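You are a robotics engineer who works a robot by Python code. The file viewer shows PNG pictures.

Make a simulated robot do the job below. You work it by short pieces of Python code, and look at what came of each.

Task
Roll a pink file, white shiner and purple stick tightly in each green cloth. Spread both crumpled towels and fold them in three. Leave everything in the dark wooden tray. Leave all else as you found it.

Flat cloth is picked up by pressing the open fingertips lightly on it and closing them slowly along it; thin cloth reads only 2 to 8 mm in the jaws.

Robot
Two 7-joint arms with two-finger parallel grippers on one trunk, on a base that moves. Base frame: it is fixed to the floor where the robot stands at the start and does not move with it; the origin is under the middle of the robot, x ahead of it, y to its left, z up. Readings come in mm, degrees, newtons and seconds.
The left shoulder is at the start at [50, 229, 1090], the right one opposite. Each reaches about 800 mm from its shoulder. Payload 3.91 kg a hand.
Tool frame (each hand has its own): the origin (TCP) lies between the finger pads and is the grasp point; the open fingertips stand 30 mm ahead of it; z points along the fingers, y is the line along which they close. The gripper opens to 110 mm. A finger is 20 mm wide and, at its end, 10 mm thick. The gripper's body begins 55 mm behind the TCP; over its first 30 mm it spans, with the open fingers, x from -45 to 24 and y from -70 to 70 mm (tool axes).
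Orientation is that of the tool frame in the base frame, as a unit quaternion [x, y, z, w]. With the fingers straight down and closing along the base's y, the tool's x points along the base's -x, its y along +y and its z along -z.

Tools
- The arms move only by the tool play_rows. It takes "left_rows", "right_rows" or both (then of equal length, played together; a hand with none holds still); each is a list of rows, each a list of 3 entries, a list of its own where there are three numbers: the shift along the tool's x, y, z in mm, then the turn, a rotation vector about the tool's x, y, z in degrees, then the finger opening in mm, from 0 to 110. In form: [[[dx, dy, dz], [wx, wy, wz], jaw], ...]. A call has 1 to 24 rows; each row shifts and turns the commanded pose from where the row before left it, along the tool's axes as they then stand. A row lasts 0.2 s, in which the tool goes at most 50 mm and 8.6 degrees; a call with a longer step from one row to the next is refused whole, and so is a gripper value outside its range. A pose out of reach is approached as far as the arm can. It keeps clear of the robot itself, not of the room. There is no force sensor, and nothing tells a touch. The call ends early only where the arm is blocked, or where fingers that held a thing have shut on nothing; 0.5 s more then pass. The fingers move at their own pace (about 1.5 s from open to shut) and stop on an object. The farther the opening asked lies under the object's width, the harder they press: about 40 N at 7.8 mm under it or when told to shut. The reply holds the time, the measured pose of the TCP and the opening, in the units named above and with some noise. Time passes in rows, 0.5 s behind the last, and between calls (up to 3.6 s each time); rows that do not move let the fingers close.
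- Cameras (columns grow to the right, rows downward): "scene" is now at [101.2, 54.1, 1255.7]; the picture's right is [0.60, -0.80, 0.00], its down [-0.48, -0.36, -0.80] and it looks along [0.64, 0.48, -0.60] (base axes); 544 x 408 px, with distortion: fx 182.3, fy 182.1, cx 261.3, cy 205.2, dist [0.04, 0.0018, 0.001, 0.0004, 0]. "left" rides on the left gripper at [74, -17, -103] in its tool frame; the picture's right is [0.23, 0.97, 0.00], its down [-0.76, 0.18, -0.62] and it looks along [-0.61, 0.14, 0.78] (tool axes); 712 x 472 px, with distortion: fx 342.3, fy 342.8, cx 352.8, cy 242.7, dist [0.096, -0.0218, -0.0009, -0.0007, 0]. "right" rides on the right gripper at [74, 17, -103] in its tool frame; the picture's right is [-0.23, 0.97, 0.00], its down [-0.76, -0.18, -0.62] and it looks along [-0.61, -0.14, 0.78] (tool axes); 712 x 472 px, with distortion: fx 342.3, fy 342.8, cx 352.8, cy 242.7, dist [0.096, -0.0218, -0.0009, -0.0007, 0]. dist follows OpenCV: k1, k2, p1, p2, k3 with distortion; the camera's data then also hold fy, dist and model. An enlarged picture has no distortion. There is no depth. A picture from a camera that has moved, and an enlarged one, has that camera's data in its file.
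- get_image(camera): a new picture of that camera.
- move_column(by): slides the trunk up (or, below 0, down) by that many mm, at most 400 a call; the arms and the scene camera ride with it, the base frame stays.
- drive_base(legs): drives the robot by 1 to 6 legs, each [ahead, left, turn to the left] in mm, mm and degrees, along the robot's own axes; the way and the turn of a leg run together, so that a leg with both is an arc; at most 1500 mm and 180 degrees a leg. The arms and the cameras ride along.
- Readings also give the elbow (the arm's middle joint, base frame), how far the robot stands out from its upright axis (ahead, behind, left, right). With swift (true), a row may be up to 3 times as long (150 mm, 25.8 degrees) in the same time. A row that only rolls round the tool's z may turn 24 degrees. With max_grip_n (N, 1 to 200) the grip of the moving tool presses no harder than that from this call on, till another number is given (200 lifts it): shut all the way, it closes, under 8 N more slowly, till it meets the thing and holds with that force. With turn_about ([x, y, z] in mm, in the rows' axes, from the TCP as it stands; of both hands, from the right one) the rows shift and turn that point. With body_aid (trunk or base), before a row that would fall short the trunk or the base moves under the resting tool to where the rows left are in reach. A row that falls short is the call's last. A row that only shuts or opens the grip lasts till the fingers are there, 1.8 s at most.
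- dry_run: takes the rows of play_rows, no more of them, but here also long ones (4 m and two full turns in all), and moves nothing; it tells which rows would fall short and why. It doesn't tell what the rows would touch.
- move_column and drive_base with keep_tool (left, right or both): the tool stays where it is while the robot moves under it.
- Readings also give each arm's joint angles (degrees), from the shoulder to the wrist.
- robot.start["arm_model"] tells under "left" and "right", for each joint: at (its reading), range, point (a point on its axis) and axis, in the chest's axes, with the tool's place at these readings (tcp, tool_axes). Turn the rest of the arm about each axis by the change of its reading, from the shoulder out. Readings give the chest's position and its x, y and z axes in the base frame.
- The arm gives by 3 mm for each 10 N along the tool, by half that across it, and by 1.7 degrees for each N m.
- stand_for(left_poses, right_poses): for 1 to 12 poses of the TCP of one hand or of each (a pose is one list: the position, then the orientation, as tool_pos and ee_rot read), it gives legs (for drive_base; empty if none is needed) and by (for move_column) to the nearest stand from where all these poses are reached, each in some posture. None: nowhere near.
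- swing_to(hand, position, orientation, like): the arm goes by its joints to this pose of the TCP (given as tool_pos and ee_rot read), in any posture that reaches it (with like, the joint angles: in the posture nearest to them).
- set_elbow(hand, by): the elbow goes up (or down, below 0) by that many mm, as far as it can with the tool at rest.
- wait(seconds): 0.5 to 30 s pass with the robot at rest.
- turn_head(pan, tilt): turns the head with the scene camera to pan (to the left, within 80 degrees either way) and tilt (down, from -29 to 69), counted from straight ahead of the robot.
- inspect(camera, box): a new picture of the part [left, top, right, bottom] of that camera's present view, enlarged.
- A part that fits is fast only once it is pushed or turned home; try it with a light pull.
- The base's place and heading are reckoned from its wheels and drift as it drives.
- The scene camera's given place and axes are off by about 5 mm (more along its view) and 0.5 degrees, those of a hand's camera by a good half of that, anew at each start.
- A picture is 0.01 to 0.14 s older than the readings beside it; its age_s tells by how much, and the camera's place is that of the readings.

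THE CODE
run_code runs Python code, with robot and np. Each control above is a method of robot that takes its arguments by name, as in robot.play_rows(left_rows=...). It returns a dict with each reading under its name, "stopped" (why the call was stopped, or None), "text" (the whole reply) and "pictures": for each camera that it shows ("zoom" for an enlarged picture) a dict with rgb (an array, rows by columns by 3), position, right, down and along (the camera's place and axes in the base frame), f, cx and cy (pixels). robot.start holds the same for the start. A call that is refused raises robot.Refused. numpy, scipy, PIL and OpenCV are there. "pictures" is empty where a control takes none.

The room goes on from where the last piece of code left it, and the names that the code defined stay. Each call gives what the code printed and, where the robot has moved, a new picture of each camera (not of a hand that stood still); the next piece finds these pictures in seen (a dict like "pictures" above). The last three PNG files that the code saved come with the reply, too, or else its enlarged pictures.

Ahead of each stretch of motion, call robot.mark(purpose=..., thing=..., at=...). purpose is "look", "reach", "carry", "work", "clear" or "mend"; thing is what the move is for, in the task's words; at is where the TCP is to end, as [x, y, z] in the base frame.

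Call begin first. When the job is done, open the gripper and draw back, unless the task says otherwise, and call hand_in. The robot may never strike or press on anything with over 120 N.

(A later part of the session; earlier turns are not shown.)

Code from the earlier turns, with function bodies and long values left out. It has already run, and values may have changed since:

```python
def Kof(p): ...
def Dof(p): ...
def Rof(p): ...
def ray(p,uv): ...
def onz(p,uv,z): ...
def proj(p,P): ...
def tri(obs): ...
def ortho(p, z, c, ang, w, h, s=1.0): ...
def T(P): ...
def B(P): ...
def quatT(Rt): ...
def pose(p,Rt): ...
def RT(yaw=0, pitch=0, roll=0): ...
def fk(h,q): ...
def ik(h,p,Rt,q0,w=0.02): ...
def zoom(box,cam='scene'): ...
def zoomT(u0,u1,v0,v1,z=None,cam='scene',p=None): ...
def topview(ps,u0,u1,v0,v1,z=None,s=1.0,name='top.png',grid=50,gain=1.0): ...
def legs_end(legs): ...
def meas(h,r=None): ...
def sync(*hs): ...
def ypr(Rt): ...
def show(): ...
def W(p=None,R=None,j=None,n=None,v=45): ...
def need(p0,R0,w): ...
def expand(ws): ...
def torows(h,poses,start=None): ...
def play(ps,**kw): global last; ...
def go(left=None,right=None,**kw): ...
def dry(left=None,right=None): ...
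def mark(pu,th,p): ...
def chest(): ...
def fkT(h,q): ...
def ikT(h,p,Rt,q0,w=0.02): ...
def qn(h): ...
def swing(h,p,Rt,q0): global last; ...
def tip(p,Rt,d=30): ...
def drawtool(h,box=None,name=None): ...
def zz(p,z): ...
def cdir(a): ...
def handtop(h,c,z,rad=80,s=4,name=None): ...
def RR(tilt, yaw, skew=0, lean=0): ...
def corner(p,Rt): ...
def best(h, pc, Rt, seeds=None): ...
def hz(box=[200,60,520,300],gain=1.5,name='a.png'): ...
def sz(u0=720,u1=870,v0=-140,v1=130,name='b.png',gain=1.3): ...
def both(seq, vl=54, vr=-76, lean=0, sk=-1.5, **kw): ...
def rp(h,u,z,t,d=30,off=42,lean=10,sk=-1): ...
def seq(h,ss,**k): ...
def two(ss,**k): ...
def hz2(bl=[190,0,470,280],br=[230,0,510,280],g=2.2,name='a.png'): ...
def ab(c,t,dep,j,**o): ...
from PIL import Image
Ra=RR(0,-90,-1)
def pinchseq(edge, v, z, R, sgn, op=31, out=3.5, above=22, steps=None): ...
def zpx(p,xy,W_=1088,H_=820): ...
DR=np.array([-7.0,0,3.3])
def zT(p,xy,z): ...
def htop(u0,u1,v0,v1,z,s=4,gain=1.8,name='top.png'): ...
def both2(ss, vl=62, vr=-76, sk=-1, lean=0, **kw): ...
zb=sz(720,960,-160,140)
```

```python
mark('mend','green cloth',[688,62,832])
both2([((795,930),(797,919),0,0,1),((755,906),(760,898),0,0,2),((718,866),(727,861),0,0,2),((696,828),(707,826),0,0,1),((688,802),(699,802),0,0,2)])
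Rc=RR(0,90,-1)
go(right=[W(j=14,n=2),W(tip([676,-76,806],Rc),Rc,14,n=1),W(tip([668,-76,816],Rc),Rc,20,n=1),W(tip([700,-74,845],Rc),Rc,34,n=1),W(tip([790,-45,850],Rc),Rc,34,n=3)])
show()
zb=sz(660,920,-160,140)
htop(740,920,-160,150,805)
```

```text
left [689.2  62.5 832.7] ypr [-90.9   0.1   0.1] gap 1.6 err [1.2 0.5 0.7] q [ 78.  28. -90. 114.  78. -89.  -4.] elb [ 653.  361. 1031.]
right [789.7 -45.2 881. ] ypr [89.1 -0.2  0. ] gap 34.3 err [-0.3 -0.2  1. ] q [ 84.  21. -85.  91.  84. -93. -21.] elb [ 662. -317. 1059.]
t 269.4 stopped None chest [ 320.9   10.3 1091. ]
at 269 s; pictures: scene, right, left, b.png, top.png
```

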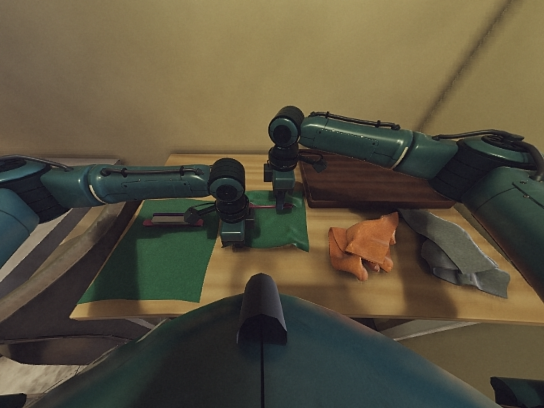

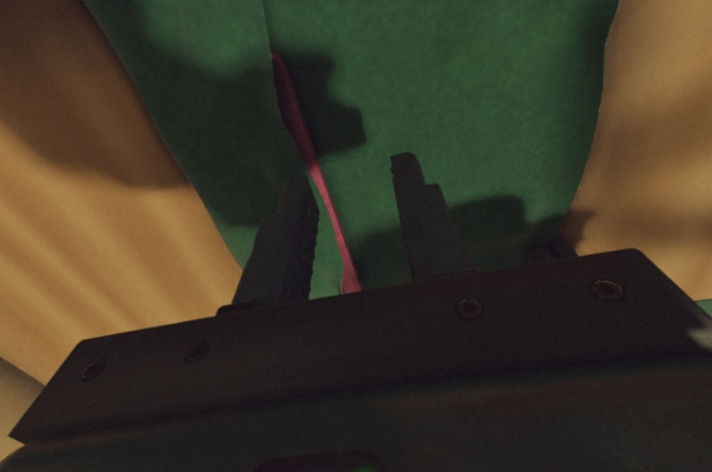

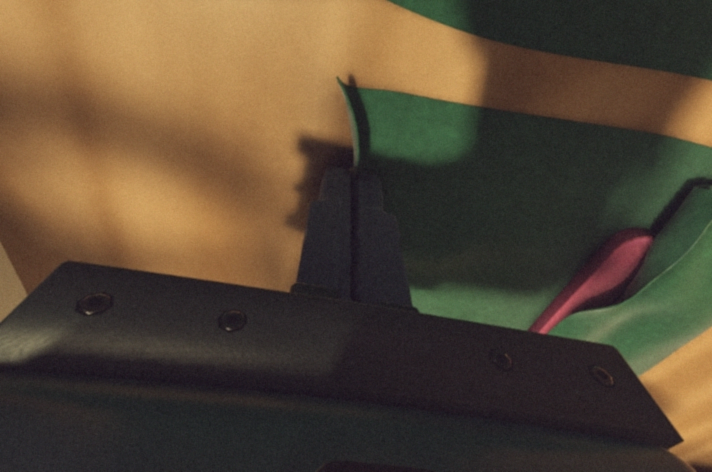

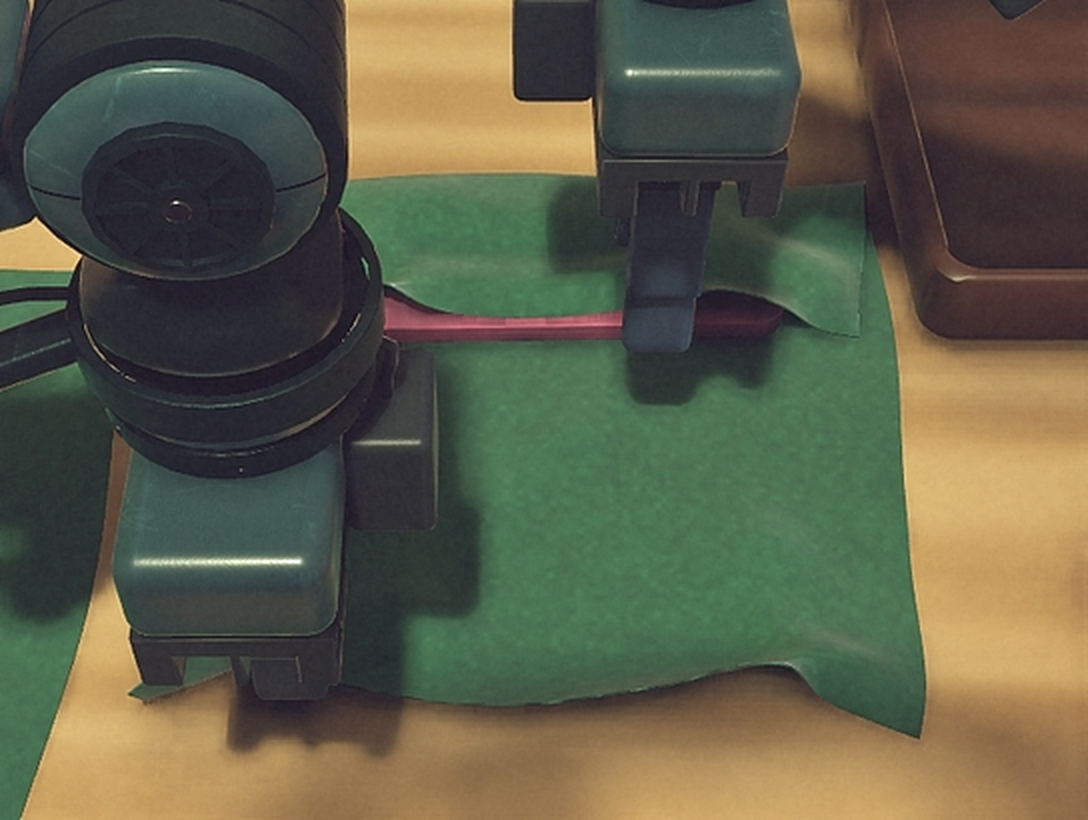

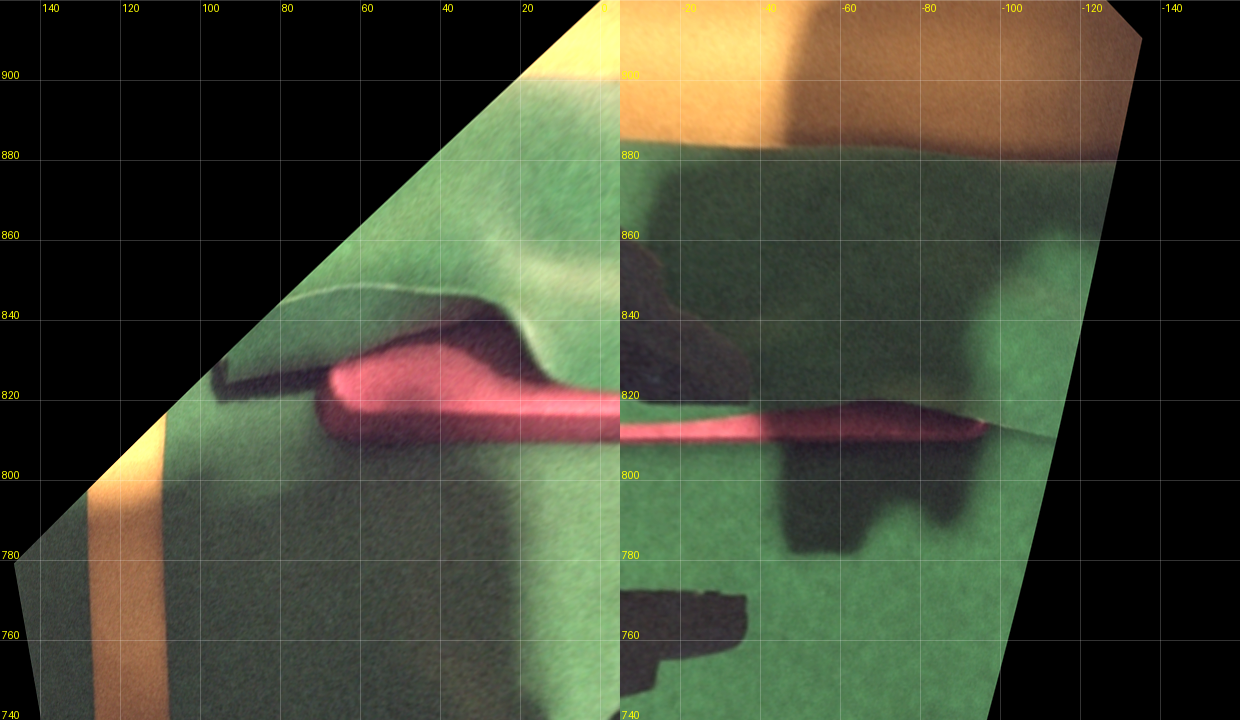

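```python
Rl30=RR(30,-90,-1)
mark('mend','pink file',[796,38,838])
L=[W(tip([691,62,809],Rl30),Rl30,0,n=4),W(n=2),W(n=1),W(n=1)]
Rw=[W(tip([800,-25,835],Rc),Rc,34,n=4),W(tip([796,38,822],Rc),Rc,34,n=2),W(tip([796,38,811],Rc),Rc,34,n=1),W(tip([796,38,808.4],Rc),Rc,34,n=1)]
dry(L,Rw)
go(L,Rw)
show()
a=handtop('right',(815,20),810,rad=60,s=6)
b=handtop('left',(815,20),806.5,rad=60,s=6)
Image.fromarray(np.clip(np.hstack([b,a])*2.0,0,255).astype('u1')).save('a.png')
```

```text
every row is in reach
left [677.   62.6 835.6] ypr [-91.    0.3  30.1] gap 1.6 err [1.  0.3 0.6] q [  79.   26. -101.  132.   43.  -94.   17.] elb [ 656.  355. 1031.]
right [795.9  38.8 840.5] ypr [89.1  0.  -0.3] gap 34.3 err [-0.1  0.8  2.1] q [ 81.   6. -88.  77.  80. -89. -19.] elb [ 675. -236. 1040.]
t 271.3 stopped None chest [ 320.8   10.4 1090. ]
at 272 s; pictures: scene, right, left, a.png
```

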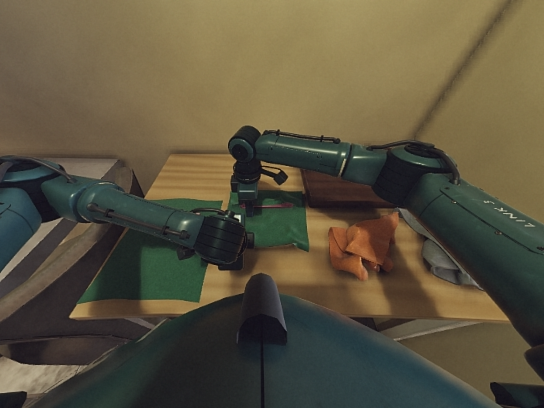

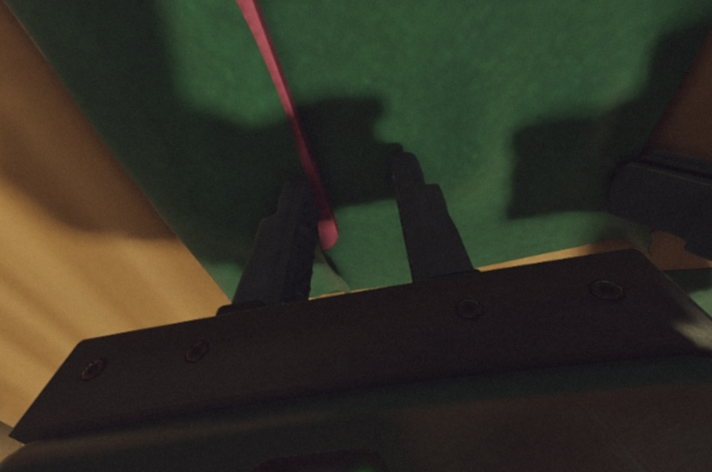

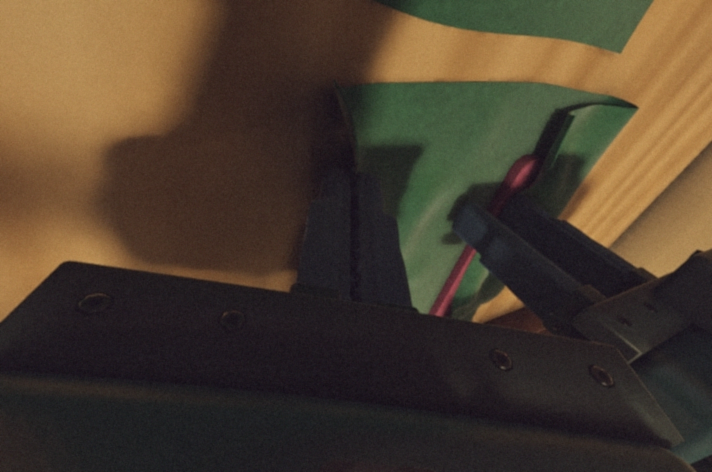

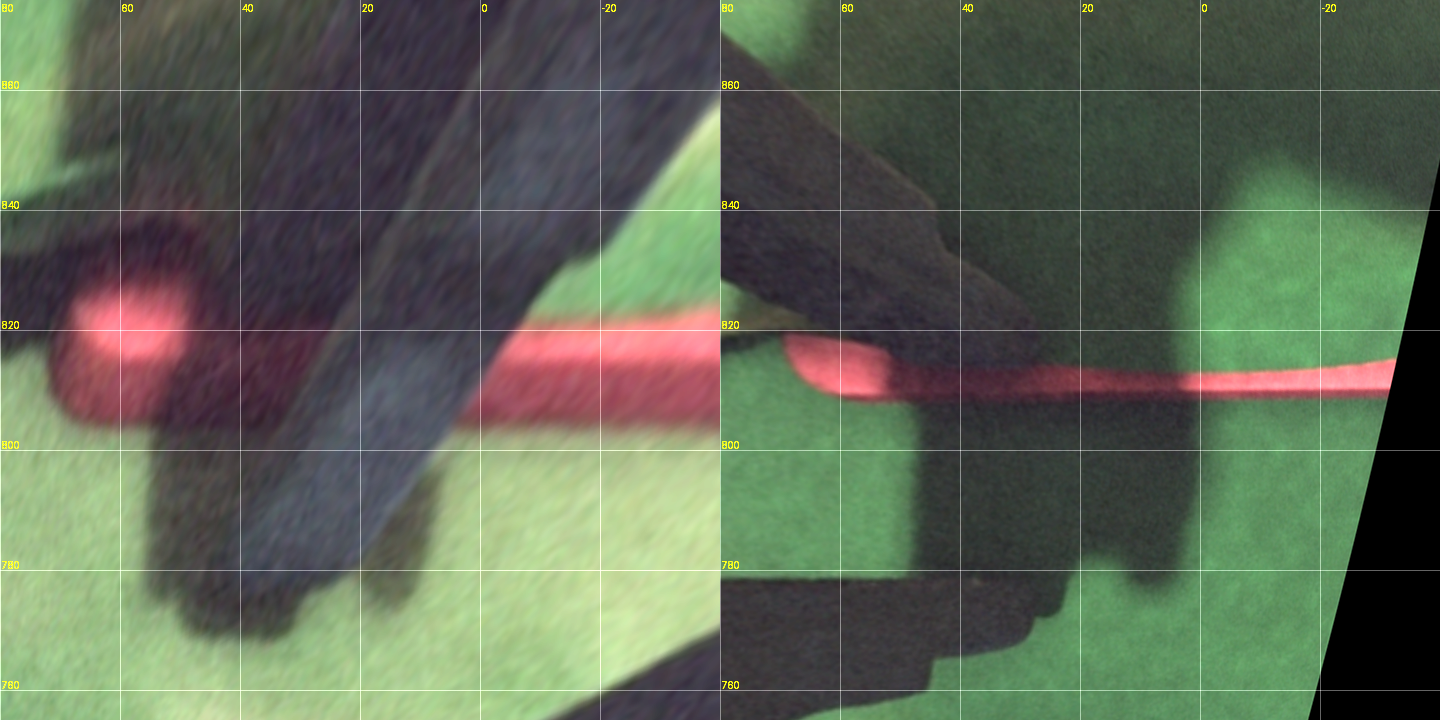

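```python
Rl44=RR(44,-90,-1)
mark('mend','pink file',[770,38,838])
L=[W(tip([690,62,812],Rl44),Rl44,0,n=2),W(n=1),W(n=1),W(n=1)]
Rw=[W(tip([790,38,808.5],Rc),Rc,28,n=2),W(tip([783,38,808.5],Rc),Rc,22,n=1),W(tip([777,38,808.5],Rc),Rc,16,n=1),W(tip([771,38,808.5],Rc),Rc,12,n=1)]
dry(L,Rw)
go(L,Rw)
show()
a=handtop('right',(800,20),810,rad=70,s=5)
b=handtop('left',(800,20),806.5,rad=70,s=5)
Image.fromarray(np.clip(np.hstack([b,a])*2.0,0,255).astype('u1')).save('a.png')
zb=sz(660,920,-160,140)
```

```text
every row is in reach
left [670.3  62.3 834. ] ypr [-91.   -0.1  43.9] gap 1.6 err [ 1.2 -0.1  0.4] q [  77.   22. -109.  136.   25. -102.   25.] elb [ 661.  335. 1019.]
right [770.5  38.8 839.4] ypr [89.1  0.1 -0.1] gap 11.7 err [-0.5  0.8  0.9] q [ 80.   8. -88.  84.  80. -89. -14.] elb [ 673. -247. 1036.]
t 273.1 stopped None chest [ 321.1   10.4 1089.9]
at 273 s; pictures: scene, right, left, a.png, b.png
```

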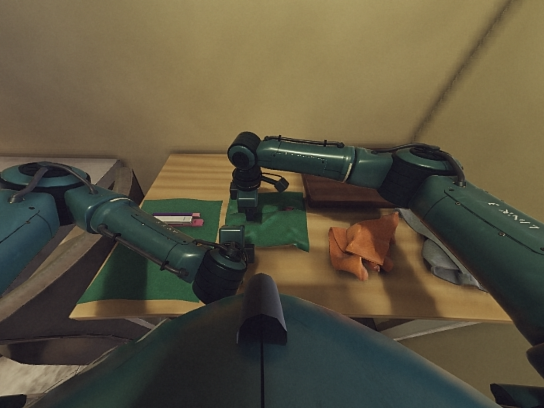

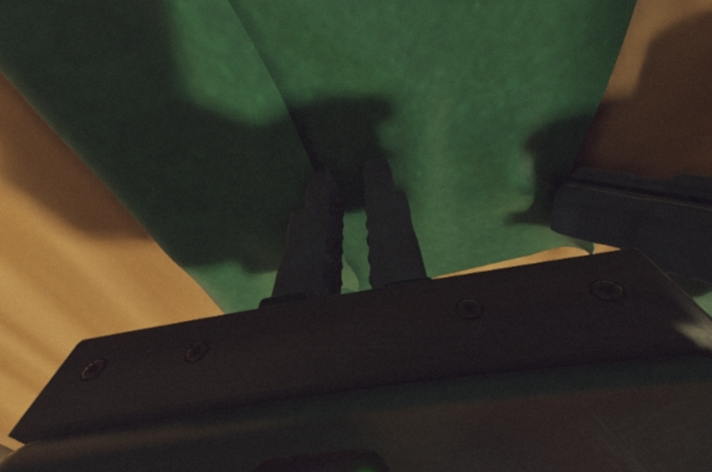

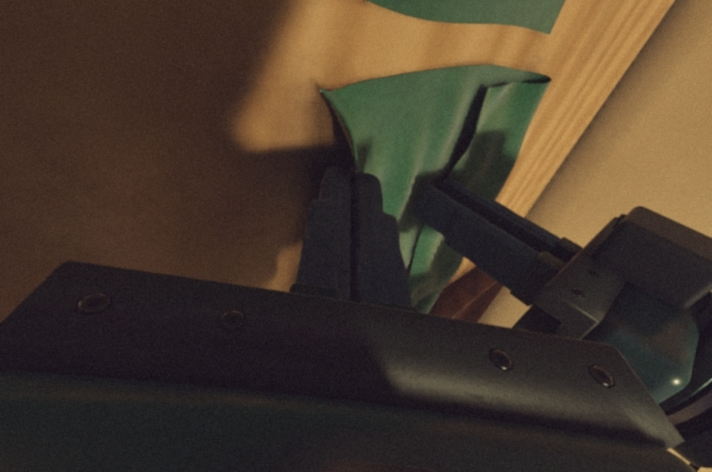

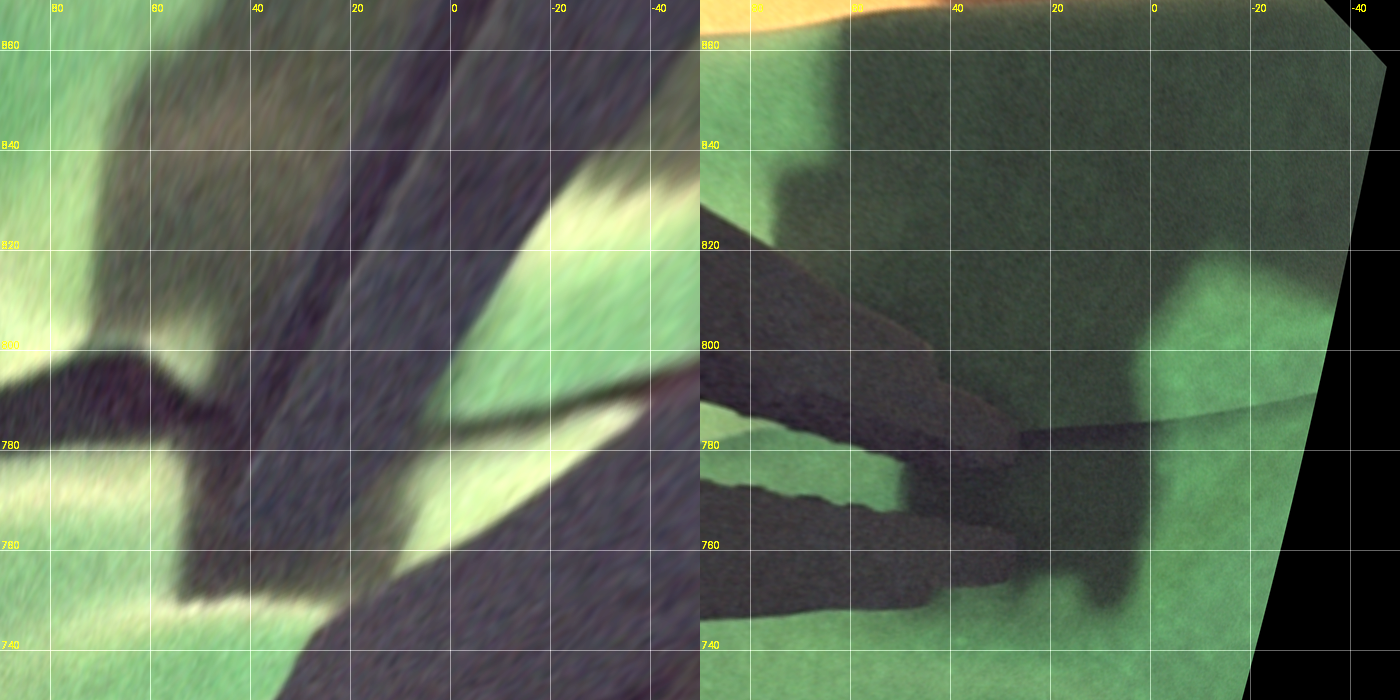

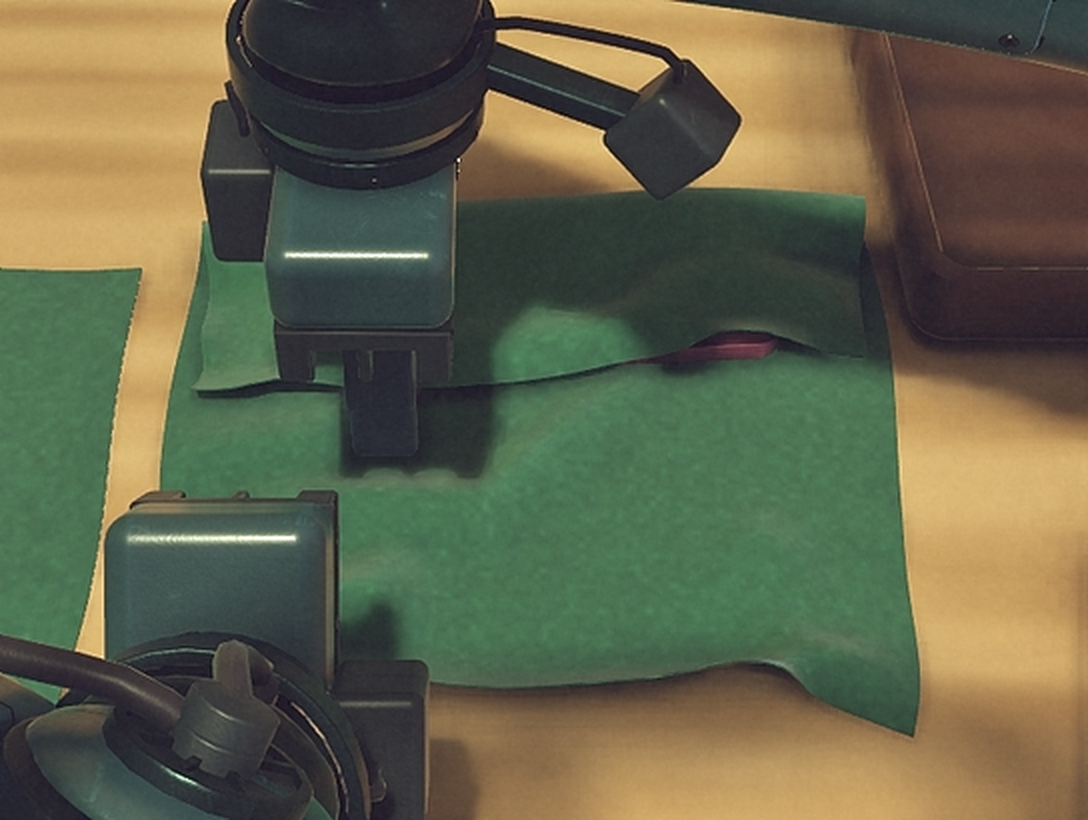

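```python
mark('mend','green cloth',[790,50,870])
L=[W(n=1),W(tip([680,62,810],Rl44),Rl44,0,n=1),W(tip([674,62,807],Rl30),Rl30,0,n=2),W(j=14,n=2),W(tip([655,62,810],Rl30),Rl30,14,n=1),W(tip([660,62,840],RR(20,-90,-1)),RR(20,-90,-1),30,n=2),W(tip([790,55,845],Ra),Ra,34,n=3)]
Rw=[W(tip([768,38,825],Rc),Rc,12,n=1),W(tip([778,10,845],Rc),Rc,30,n=1),W(tip([795,-66,848],Rc),Rc,34,n=2)]
go(L,Rw)
show()
zb=sz(660,920,-160,140)
htop(740,920,-160,150,808)
topview([zb],640,920,-150,130,z=806,s=3.5,grid=20,name='a.png')
```

```text
left [790.6  54.6 875.8] ypr [-91.1   0.3  -0.1] gap 34.3 err [ 0.6 -0.4  0.8] q [ 82.  21. -84.  91.  83. -93. -22.] elb [ 668.  330. 1050.]
right [794.6 -65.5 878.8] ypr [88.9  0.  -0.3] gap 34.3 err [-0.4  0.5  0.8] q [ 84.  24. -85.  92.  84. -92. -23.] elb [ 656. -332. 1058.]
t 276.4 stopped None chest [ 321.1   10.4 1089.5]
at 276 s; pictures: scene, right, left, b.png, top.png, a.png
```

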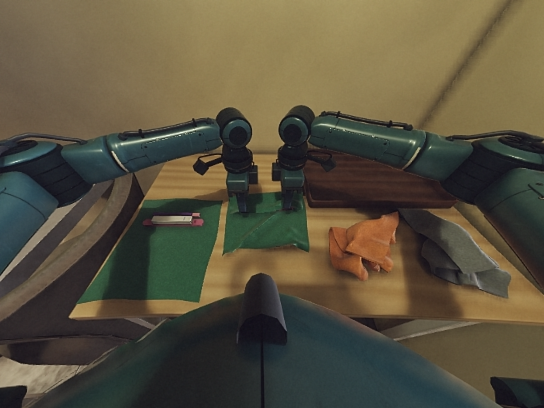

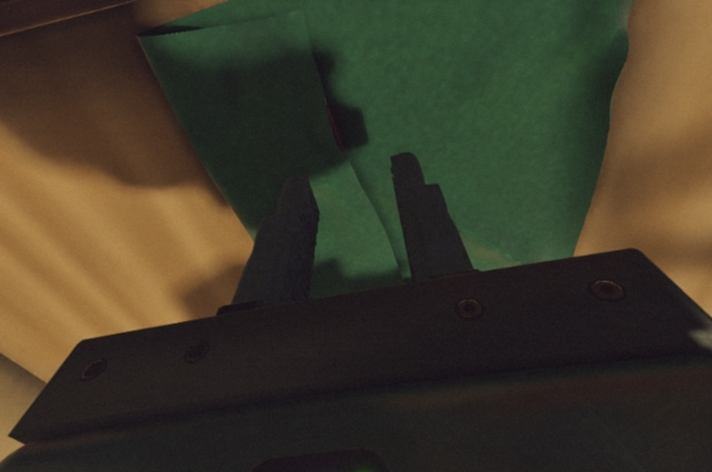

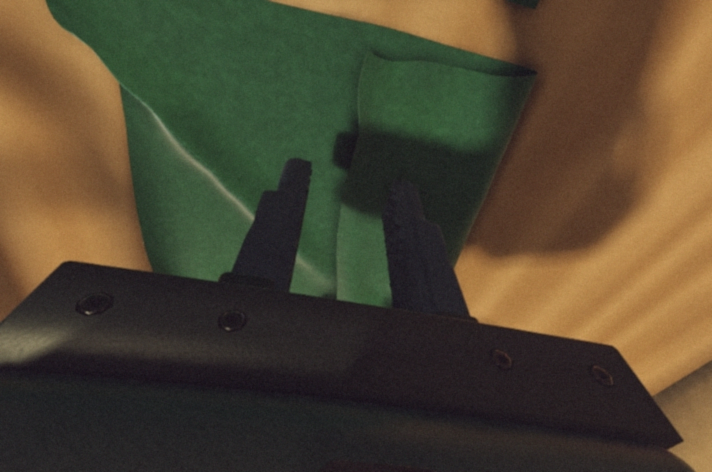

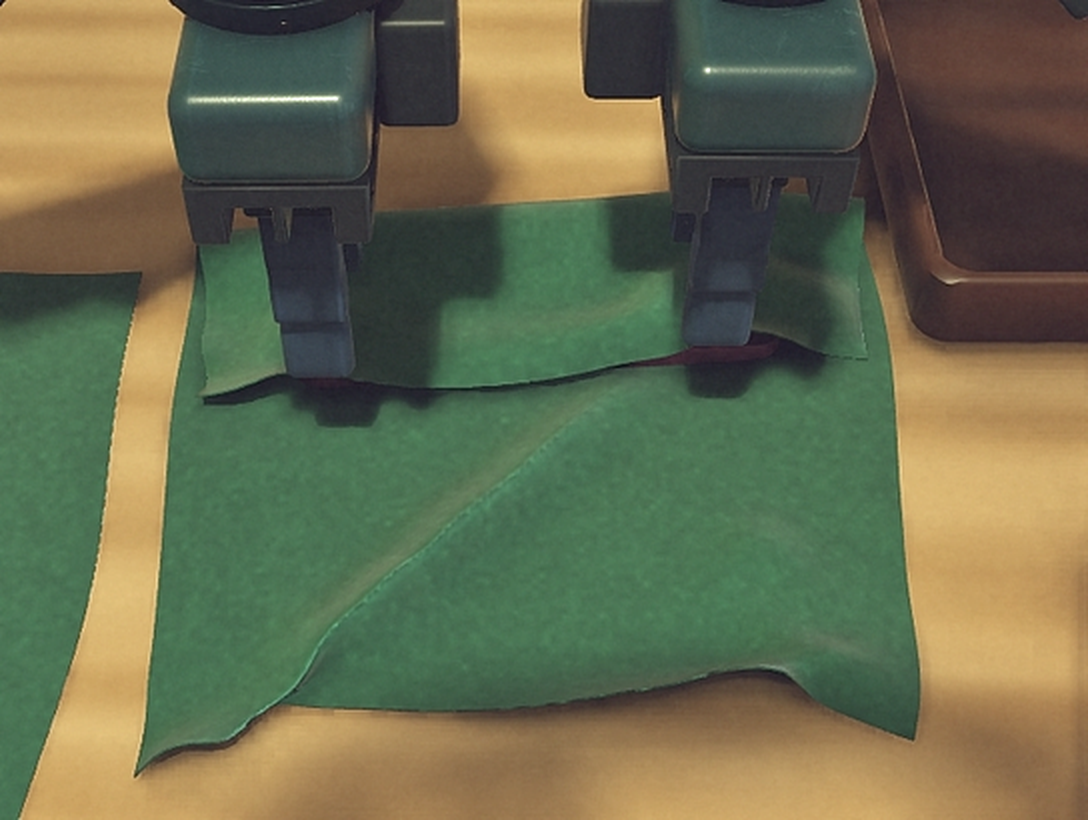

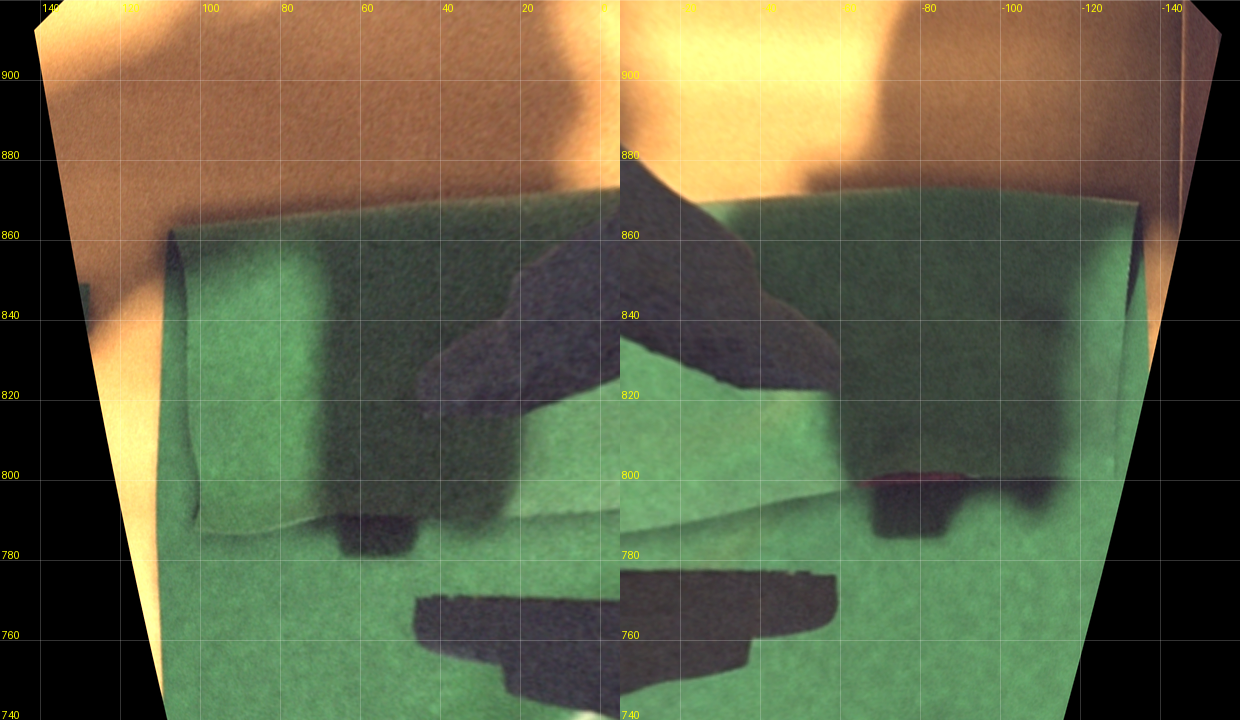

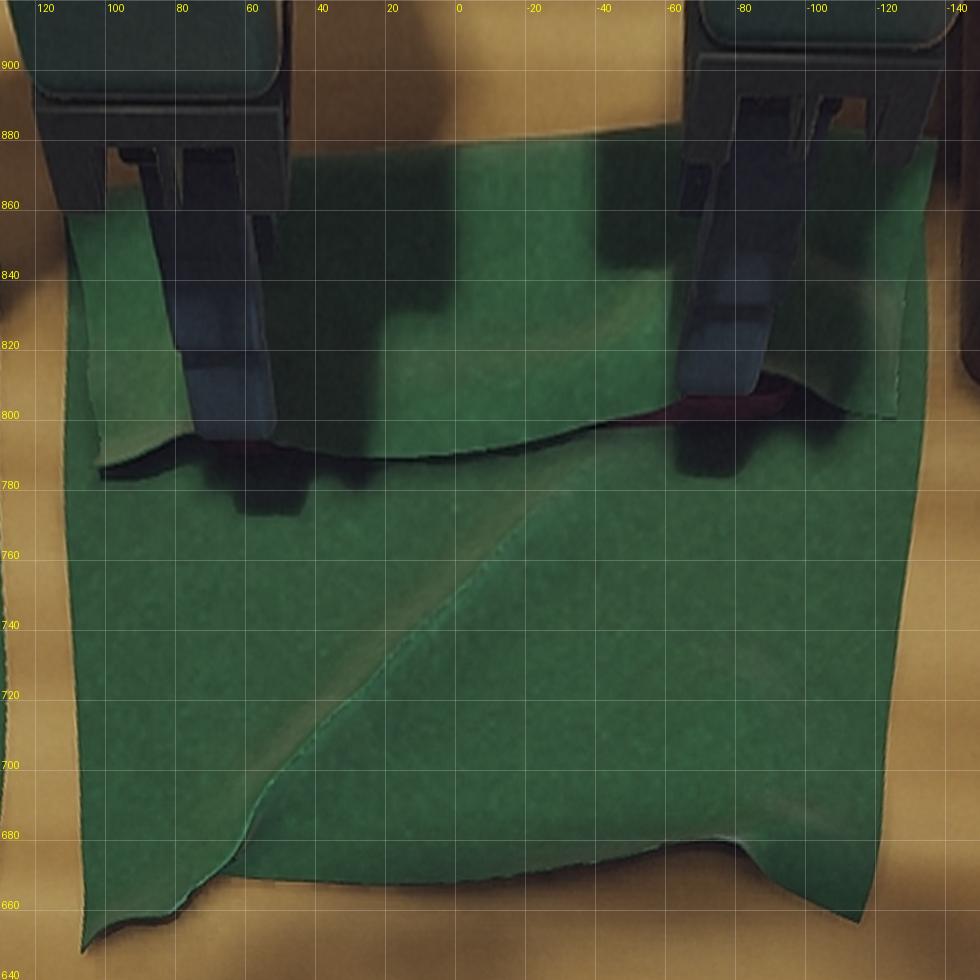

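```python
show()
mark('mend','green cloth',[801,56,838])
Ra3=RR(3,-90,1);Rb3=RR(3,90,1)
l=pinchseq(791,56,808.0,Ra3,-1,op=32,out=6,above=14);r=pinchseq(801,-74,811.3,Rb3,-1,op=32,out=6,above=14)
l[0]['n']=r[0]['n']=1
go(l[:4],r[:4],max_grip_n=12)
show()
hz2([230,40,470,280],[230,40,470,280],2.6)
zb=sz(720,920,-160,140)
```

```text
left [790.6  54.6 875.8] ypr [-91.1   0.3  -0.1] gap 34.3 err [ 0.6 -0.4  0.8] q [ 82.  21. -84.  91.  83. -93. -22.] elb [ 668.  330. 1050.]
right [794.6 -65.5 878.8] ypr [88.9  0.  -0.3] gap 34.3 err [-0.4  0.5  0.8] q [ 84.  24. -85.  92.  84. -92. -23.] elb [ 656. -332. 1058.]
t 276.4 stopped None chest [ 321.1   10.4 1089.5]
left [800.9  56.3 838.3] ypr [-89.   0.   3.] gap 31.2 err [1.5 0.3 0.3] q [ 79.  21. -87.  90.  77. -88. -20.] elb [ 666.  330. 1037.]
right [809.6 -73.7 841.9] ypr [91.3  0.  -3.1] gap 31.5 err [0.1 0.4 0.6] q [ 80.  25. -88.  90.  78. -87. -27.] elb [ 652. -336. 1043.]
t 277.3 stopped None chest [ 321.    10.4 1090.7]
at 277 s; pictures: scene, right, left, a.png, b.png
```

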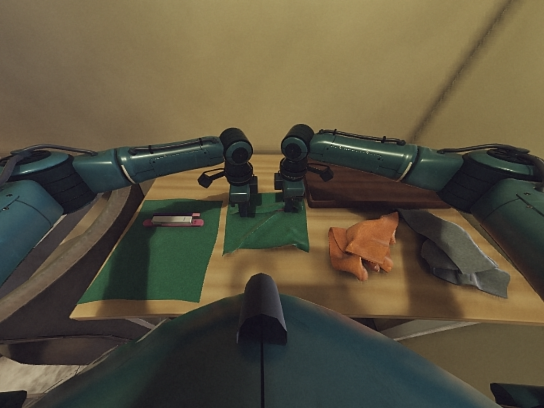

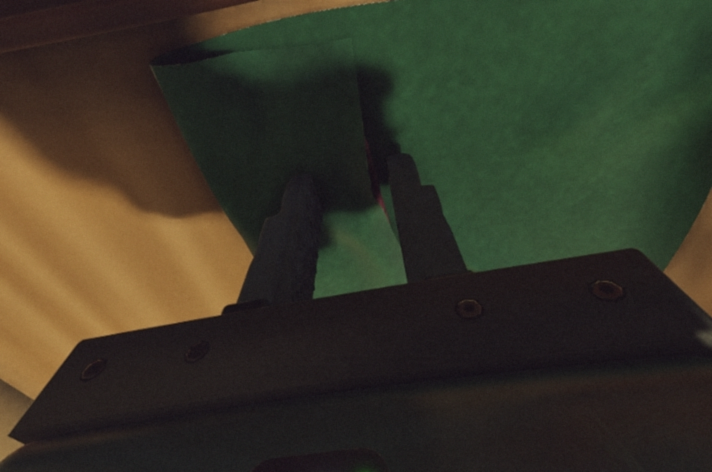

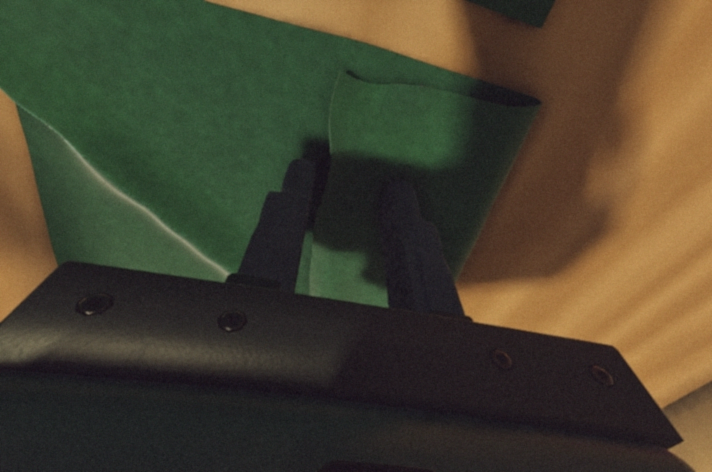

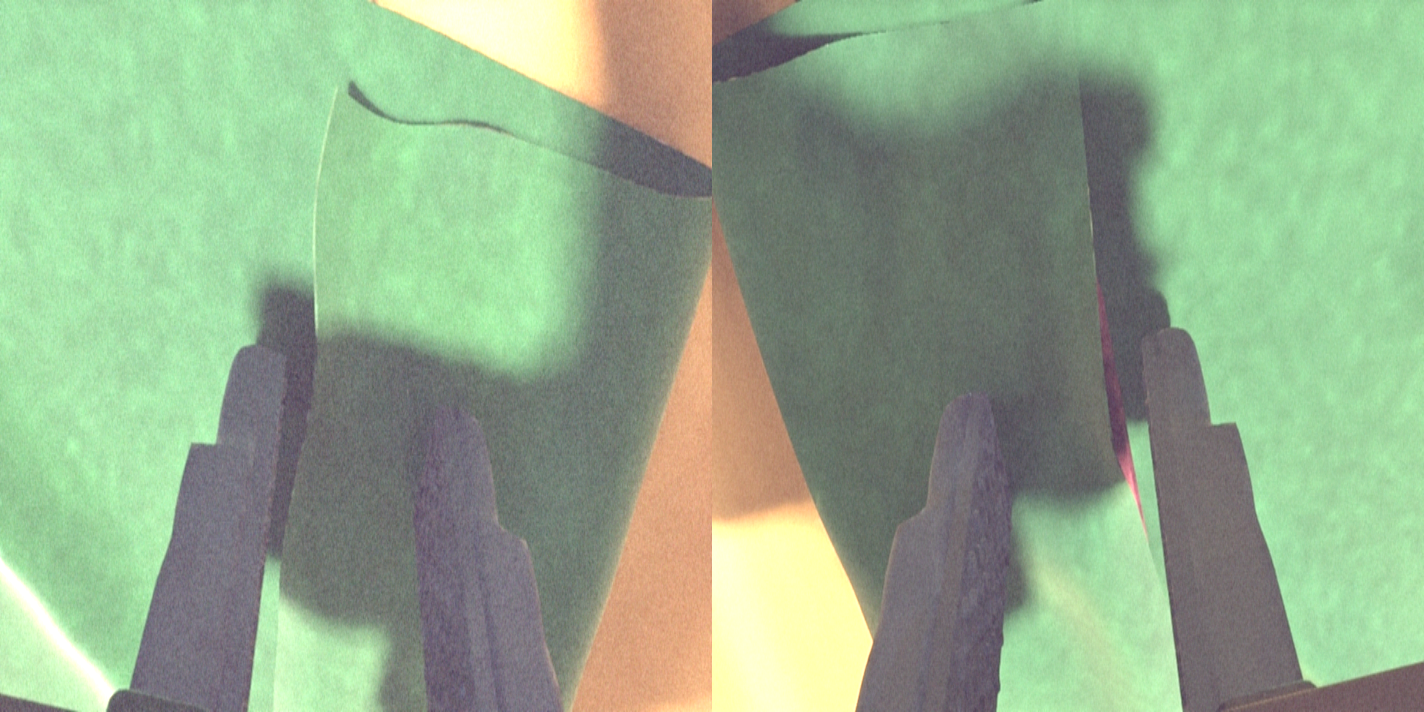

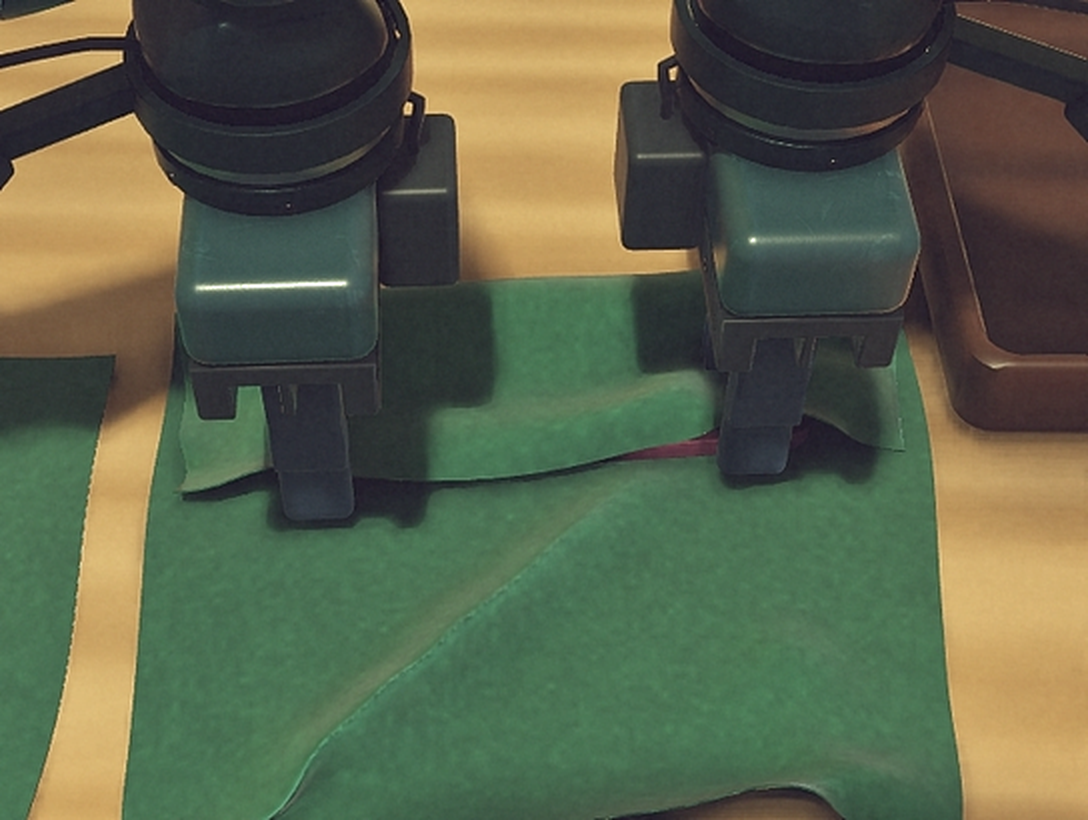

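```python
l2=[];r2=[]
for k,j in enumerate([27,22,17,12,0]):
    d=1.3*(k+1)
    l2.append(W(tip([801+d,56,808.0],Ra3),Ra3,j,n=1 if j else 3));r2.append(W(tip([811+d,-74,811.3],Rb3),Rb3,j,n=1 if j else 3))
go(l2+[W(n=1)],r2+[W(n=1)],max_grip_n=12)
show()
hz2([230,40,470,280],[230,40,470,280],2.6)
zb=sz(720,920,-160,140)
```

```text
left [806.3  56.2 841. ] ypr [-89.2   0.6   3.4] gap 2.6 err [0.4 0.2 3. ] q [ 80.  21. -87.  89.  77. -88. -21.] elb [ 666.  329. 1038.]
right [815.4 -73.6 842.6] ypr [91.1  0.  -3.1] gap 1.8 err [-0.6  0.5  1.3] q [ 80.  24. -87.  89.  78. -87. -28.] elb [ 653. -333. 1043.]
t 280.0 stopped None chest [ 320.6   10.3 1090.7]
at 280 s; pictures: scene, right, left, a.png, b.png
```

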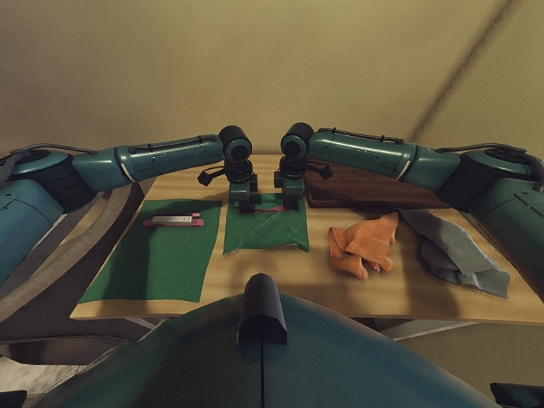

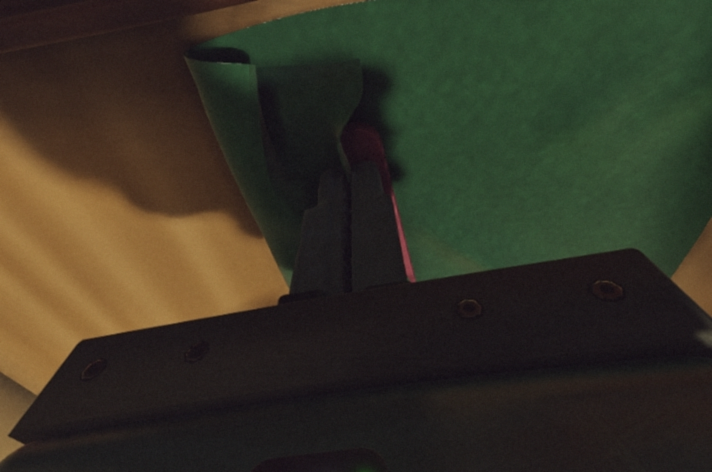

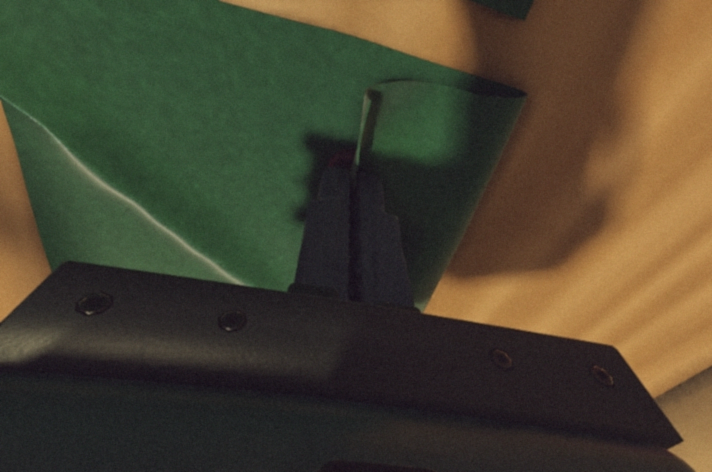

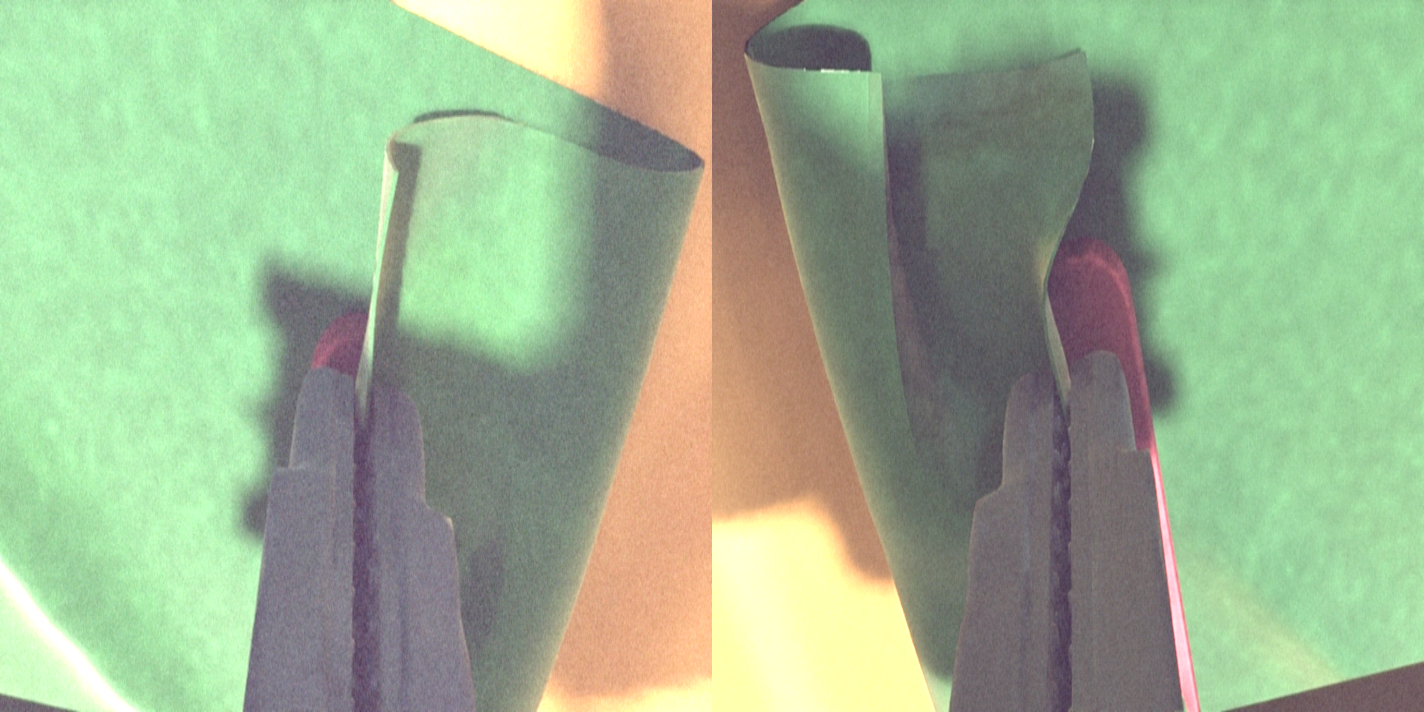

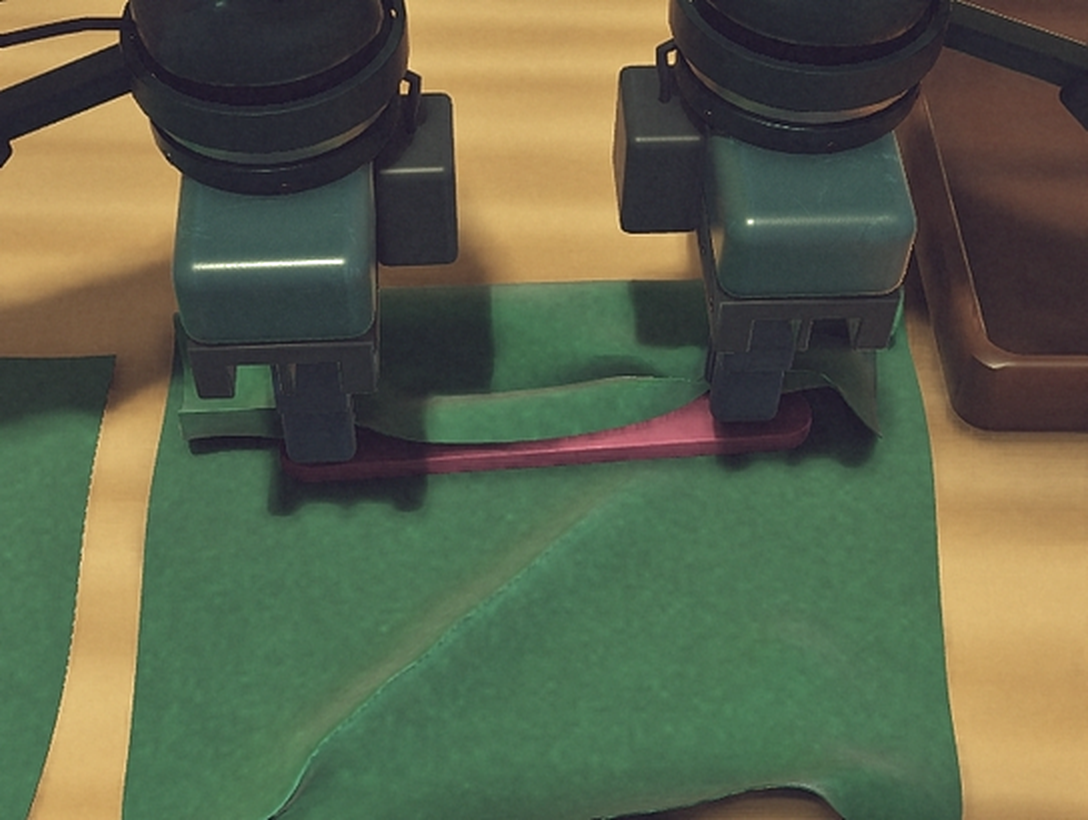

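```python
DR=np.array([-4.0,0,3.3])
mark('mend','green cloth',[938,56,832])
both2([((808,822),(819,822),3,0,1),((816,846),(826,846),3,0,1),((836,866),(844,866),2,0,1),((866,873),(873,873),1,0,1),((900,862),(905,862),0,0,1),((924,836),(930,836),0,0,1),((934,812),(940,812),0,0,1),((938,803),(943,803),0,0,1)],vl=56,vr=-74,sk=0)
show()
zb=sz(760,1000,-160,140)
topview([zb],760,1000,-150,130,z=806,s=3.5,grid=20,name='a.png')
htop(780,1000,-160,150,803)
```

```text
left [938.8  56.  836.5] ypr [-90.    0.2   0.1] gap 1.8 err [0.8 0.  3.5] q [ 82.  -2. -83.  32.  80. -86. -56.] elb [ 680.  207. 1048.]
right [938.3 -73.7 837.2] ypr [90.1  0.2 -0.3] gap 1.8 err [-0.7  0.3  0.9] q [ 82.   3. -84.  37.  80. -86. -57.] elb [ 676. -220. 1047.]
t 282.2 stopped None chest [ 320.6   10.3 1090.8]
at 282 s; pictures: scene, right, left, b.png, a.png, top.png
```

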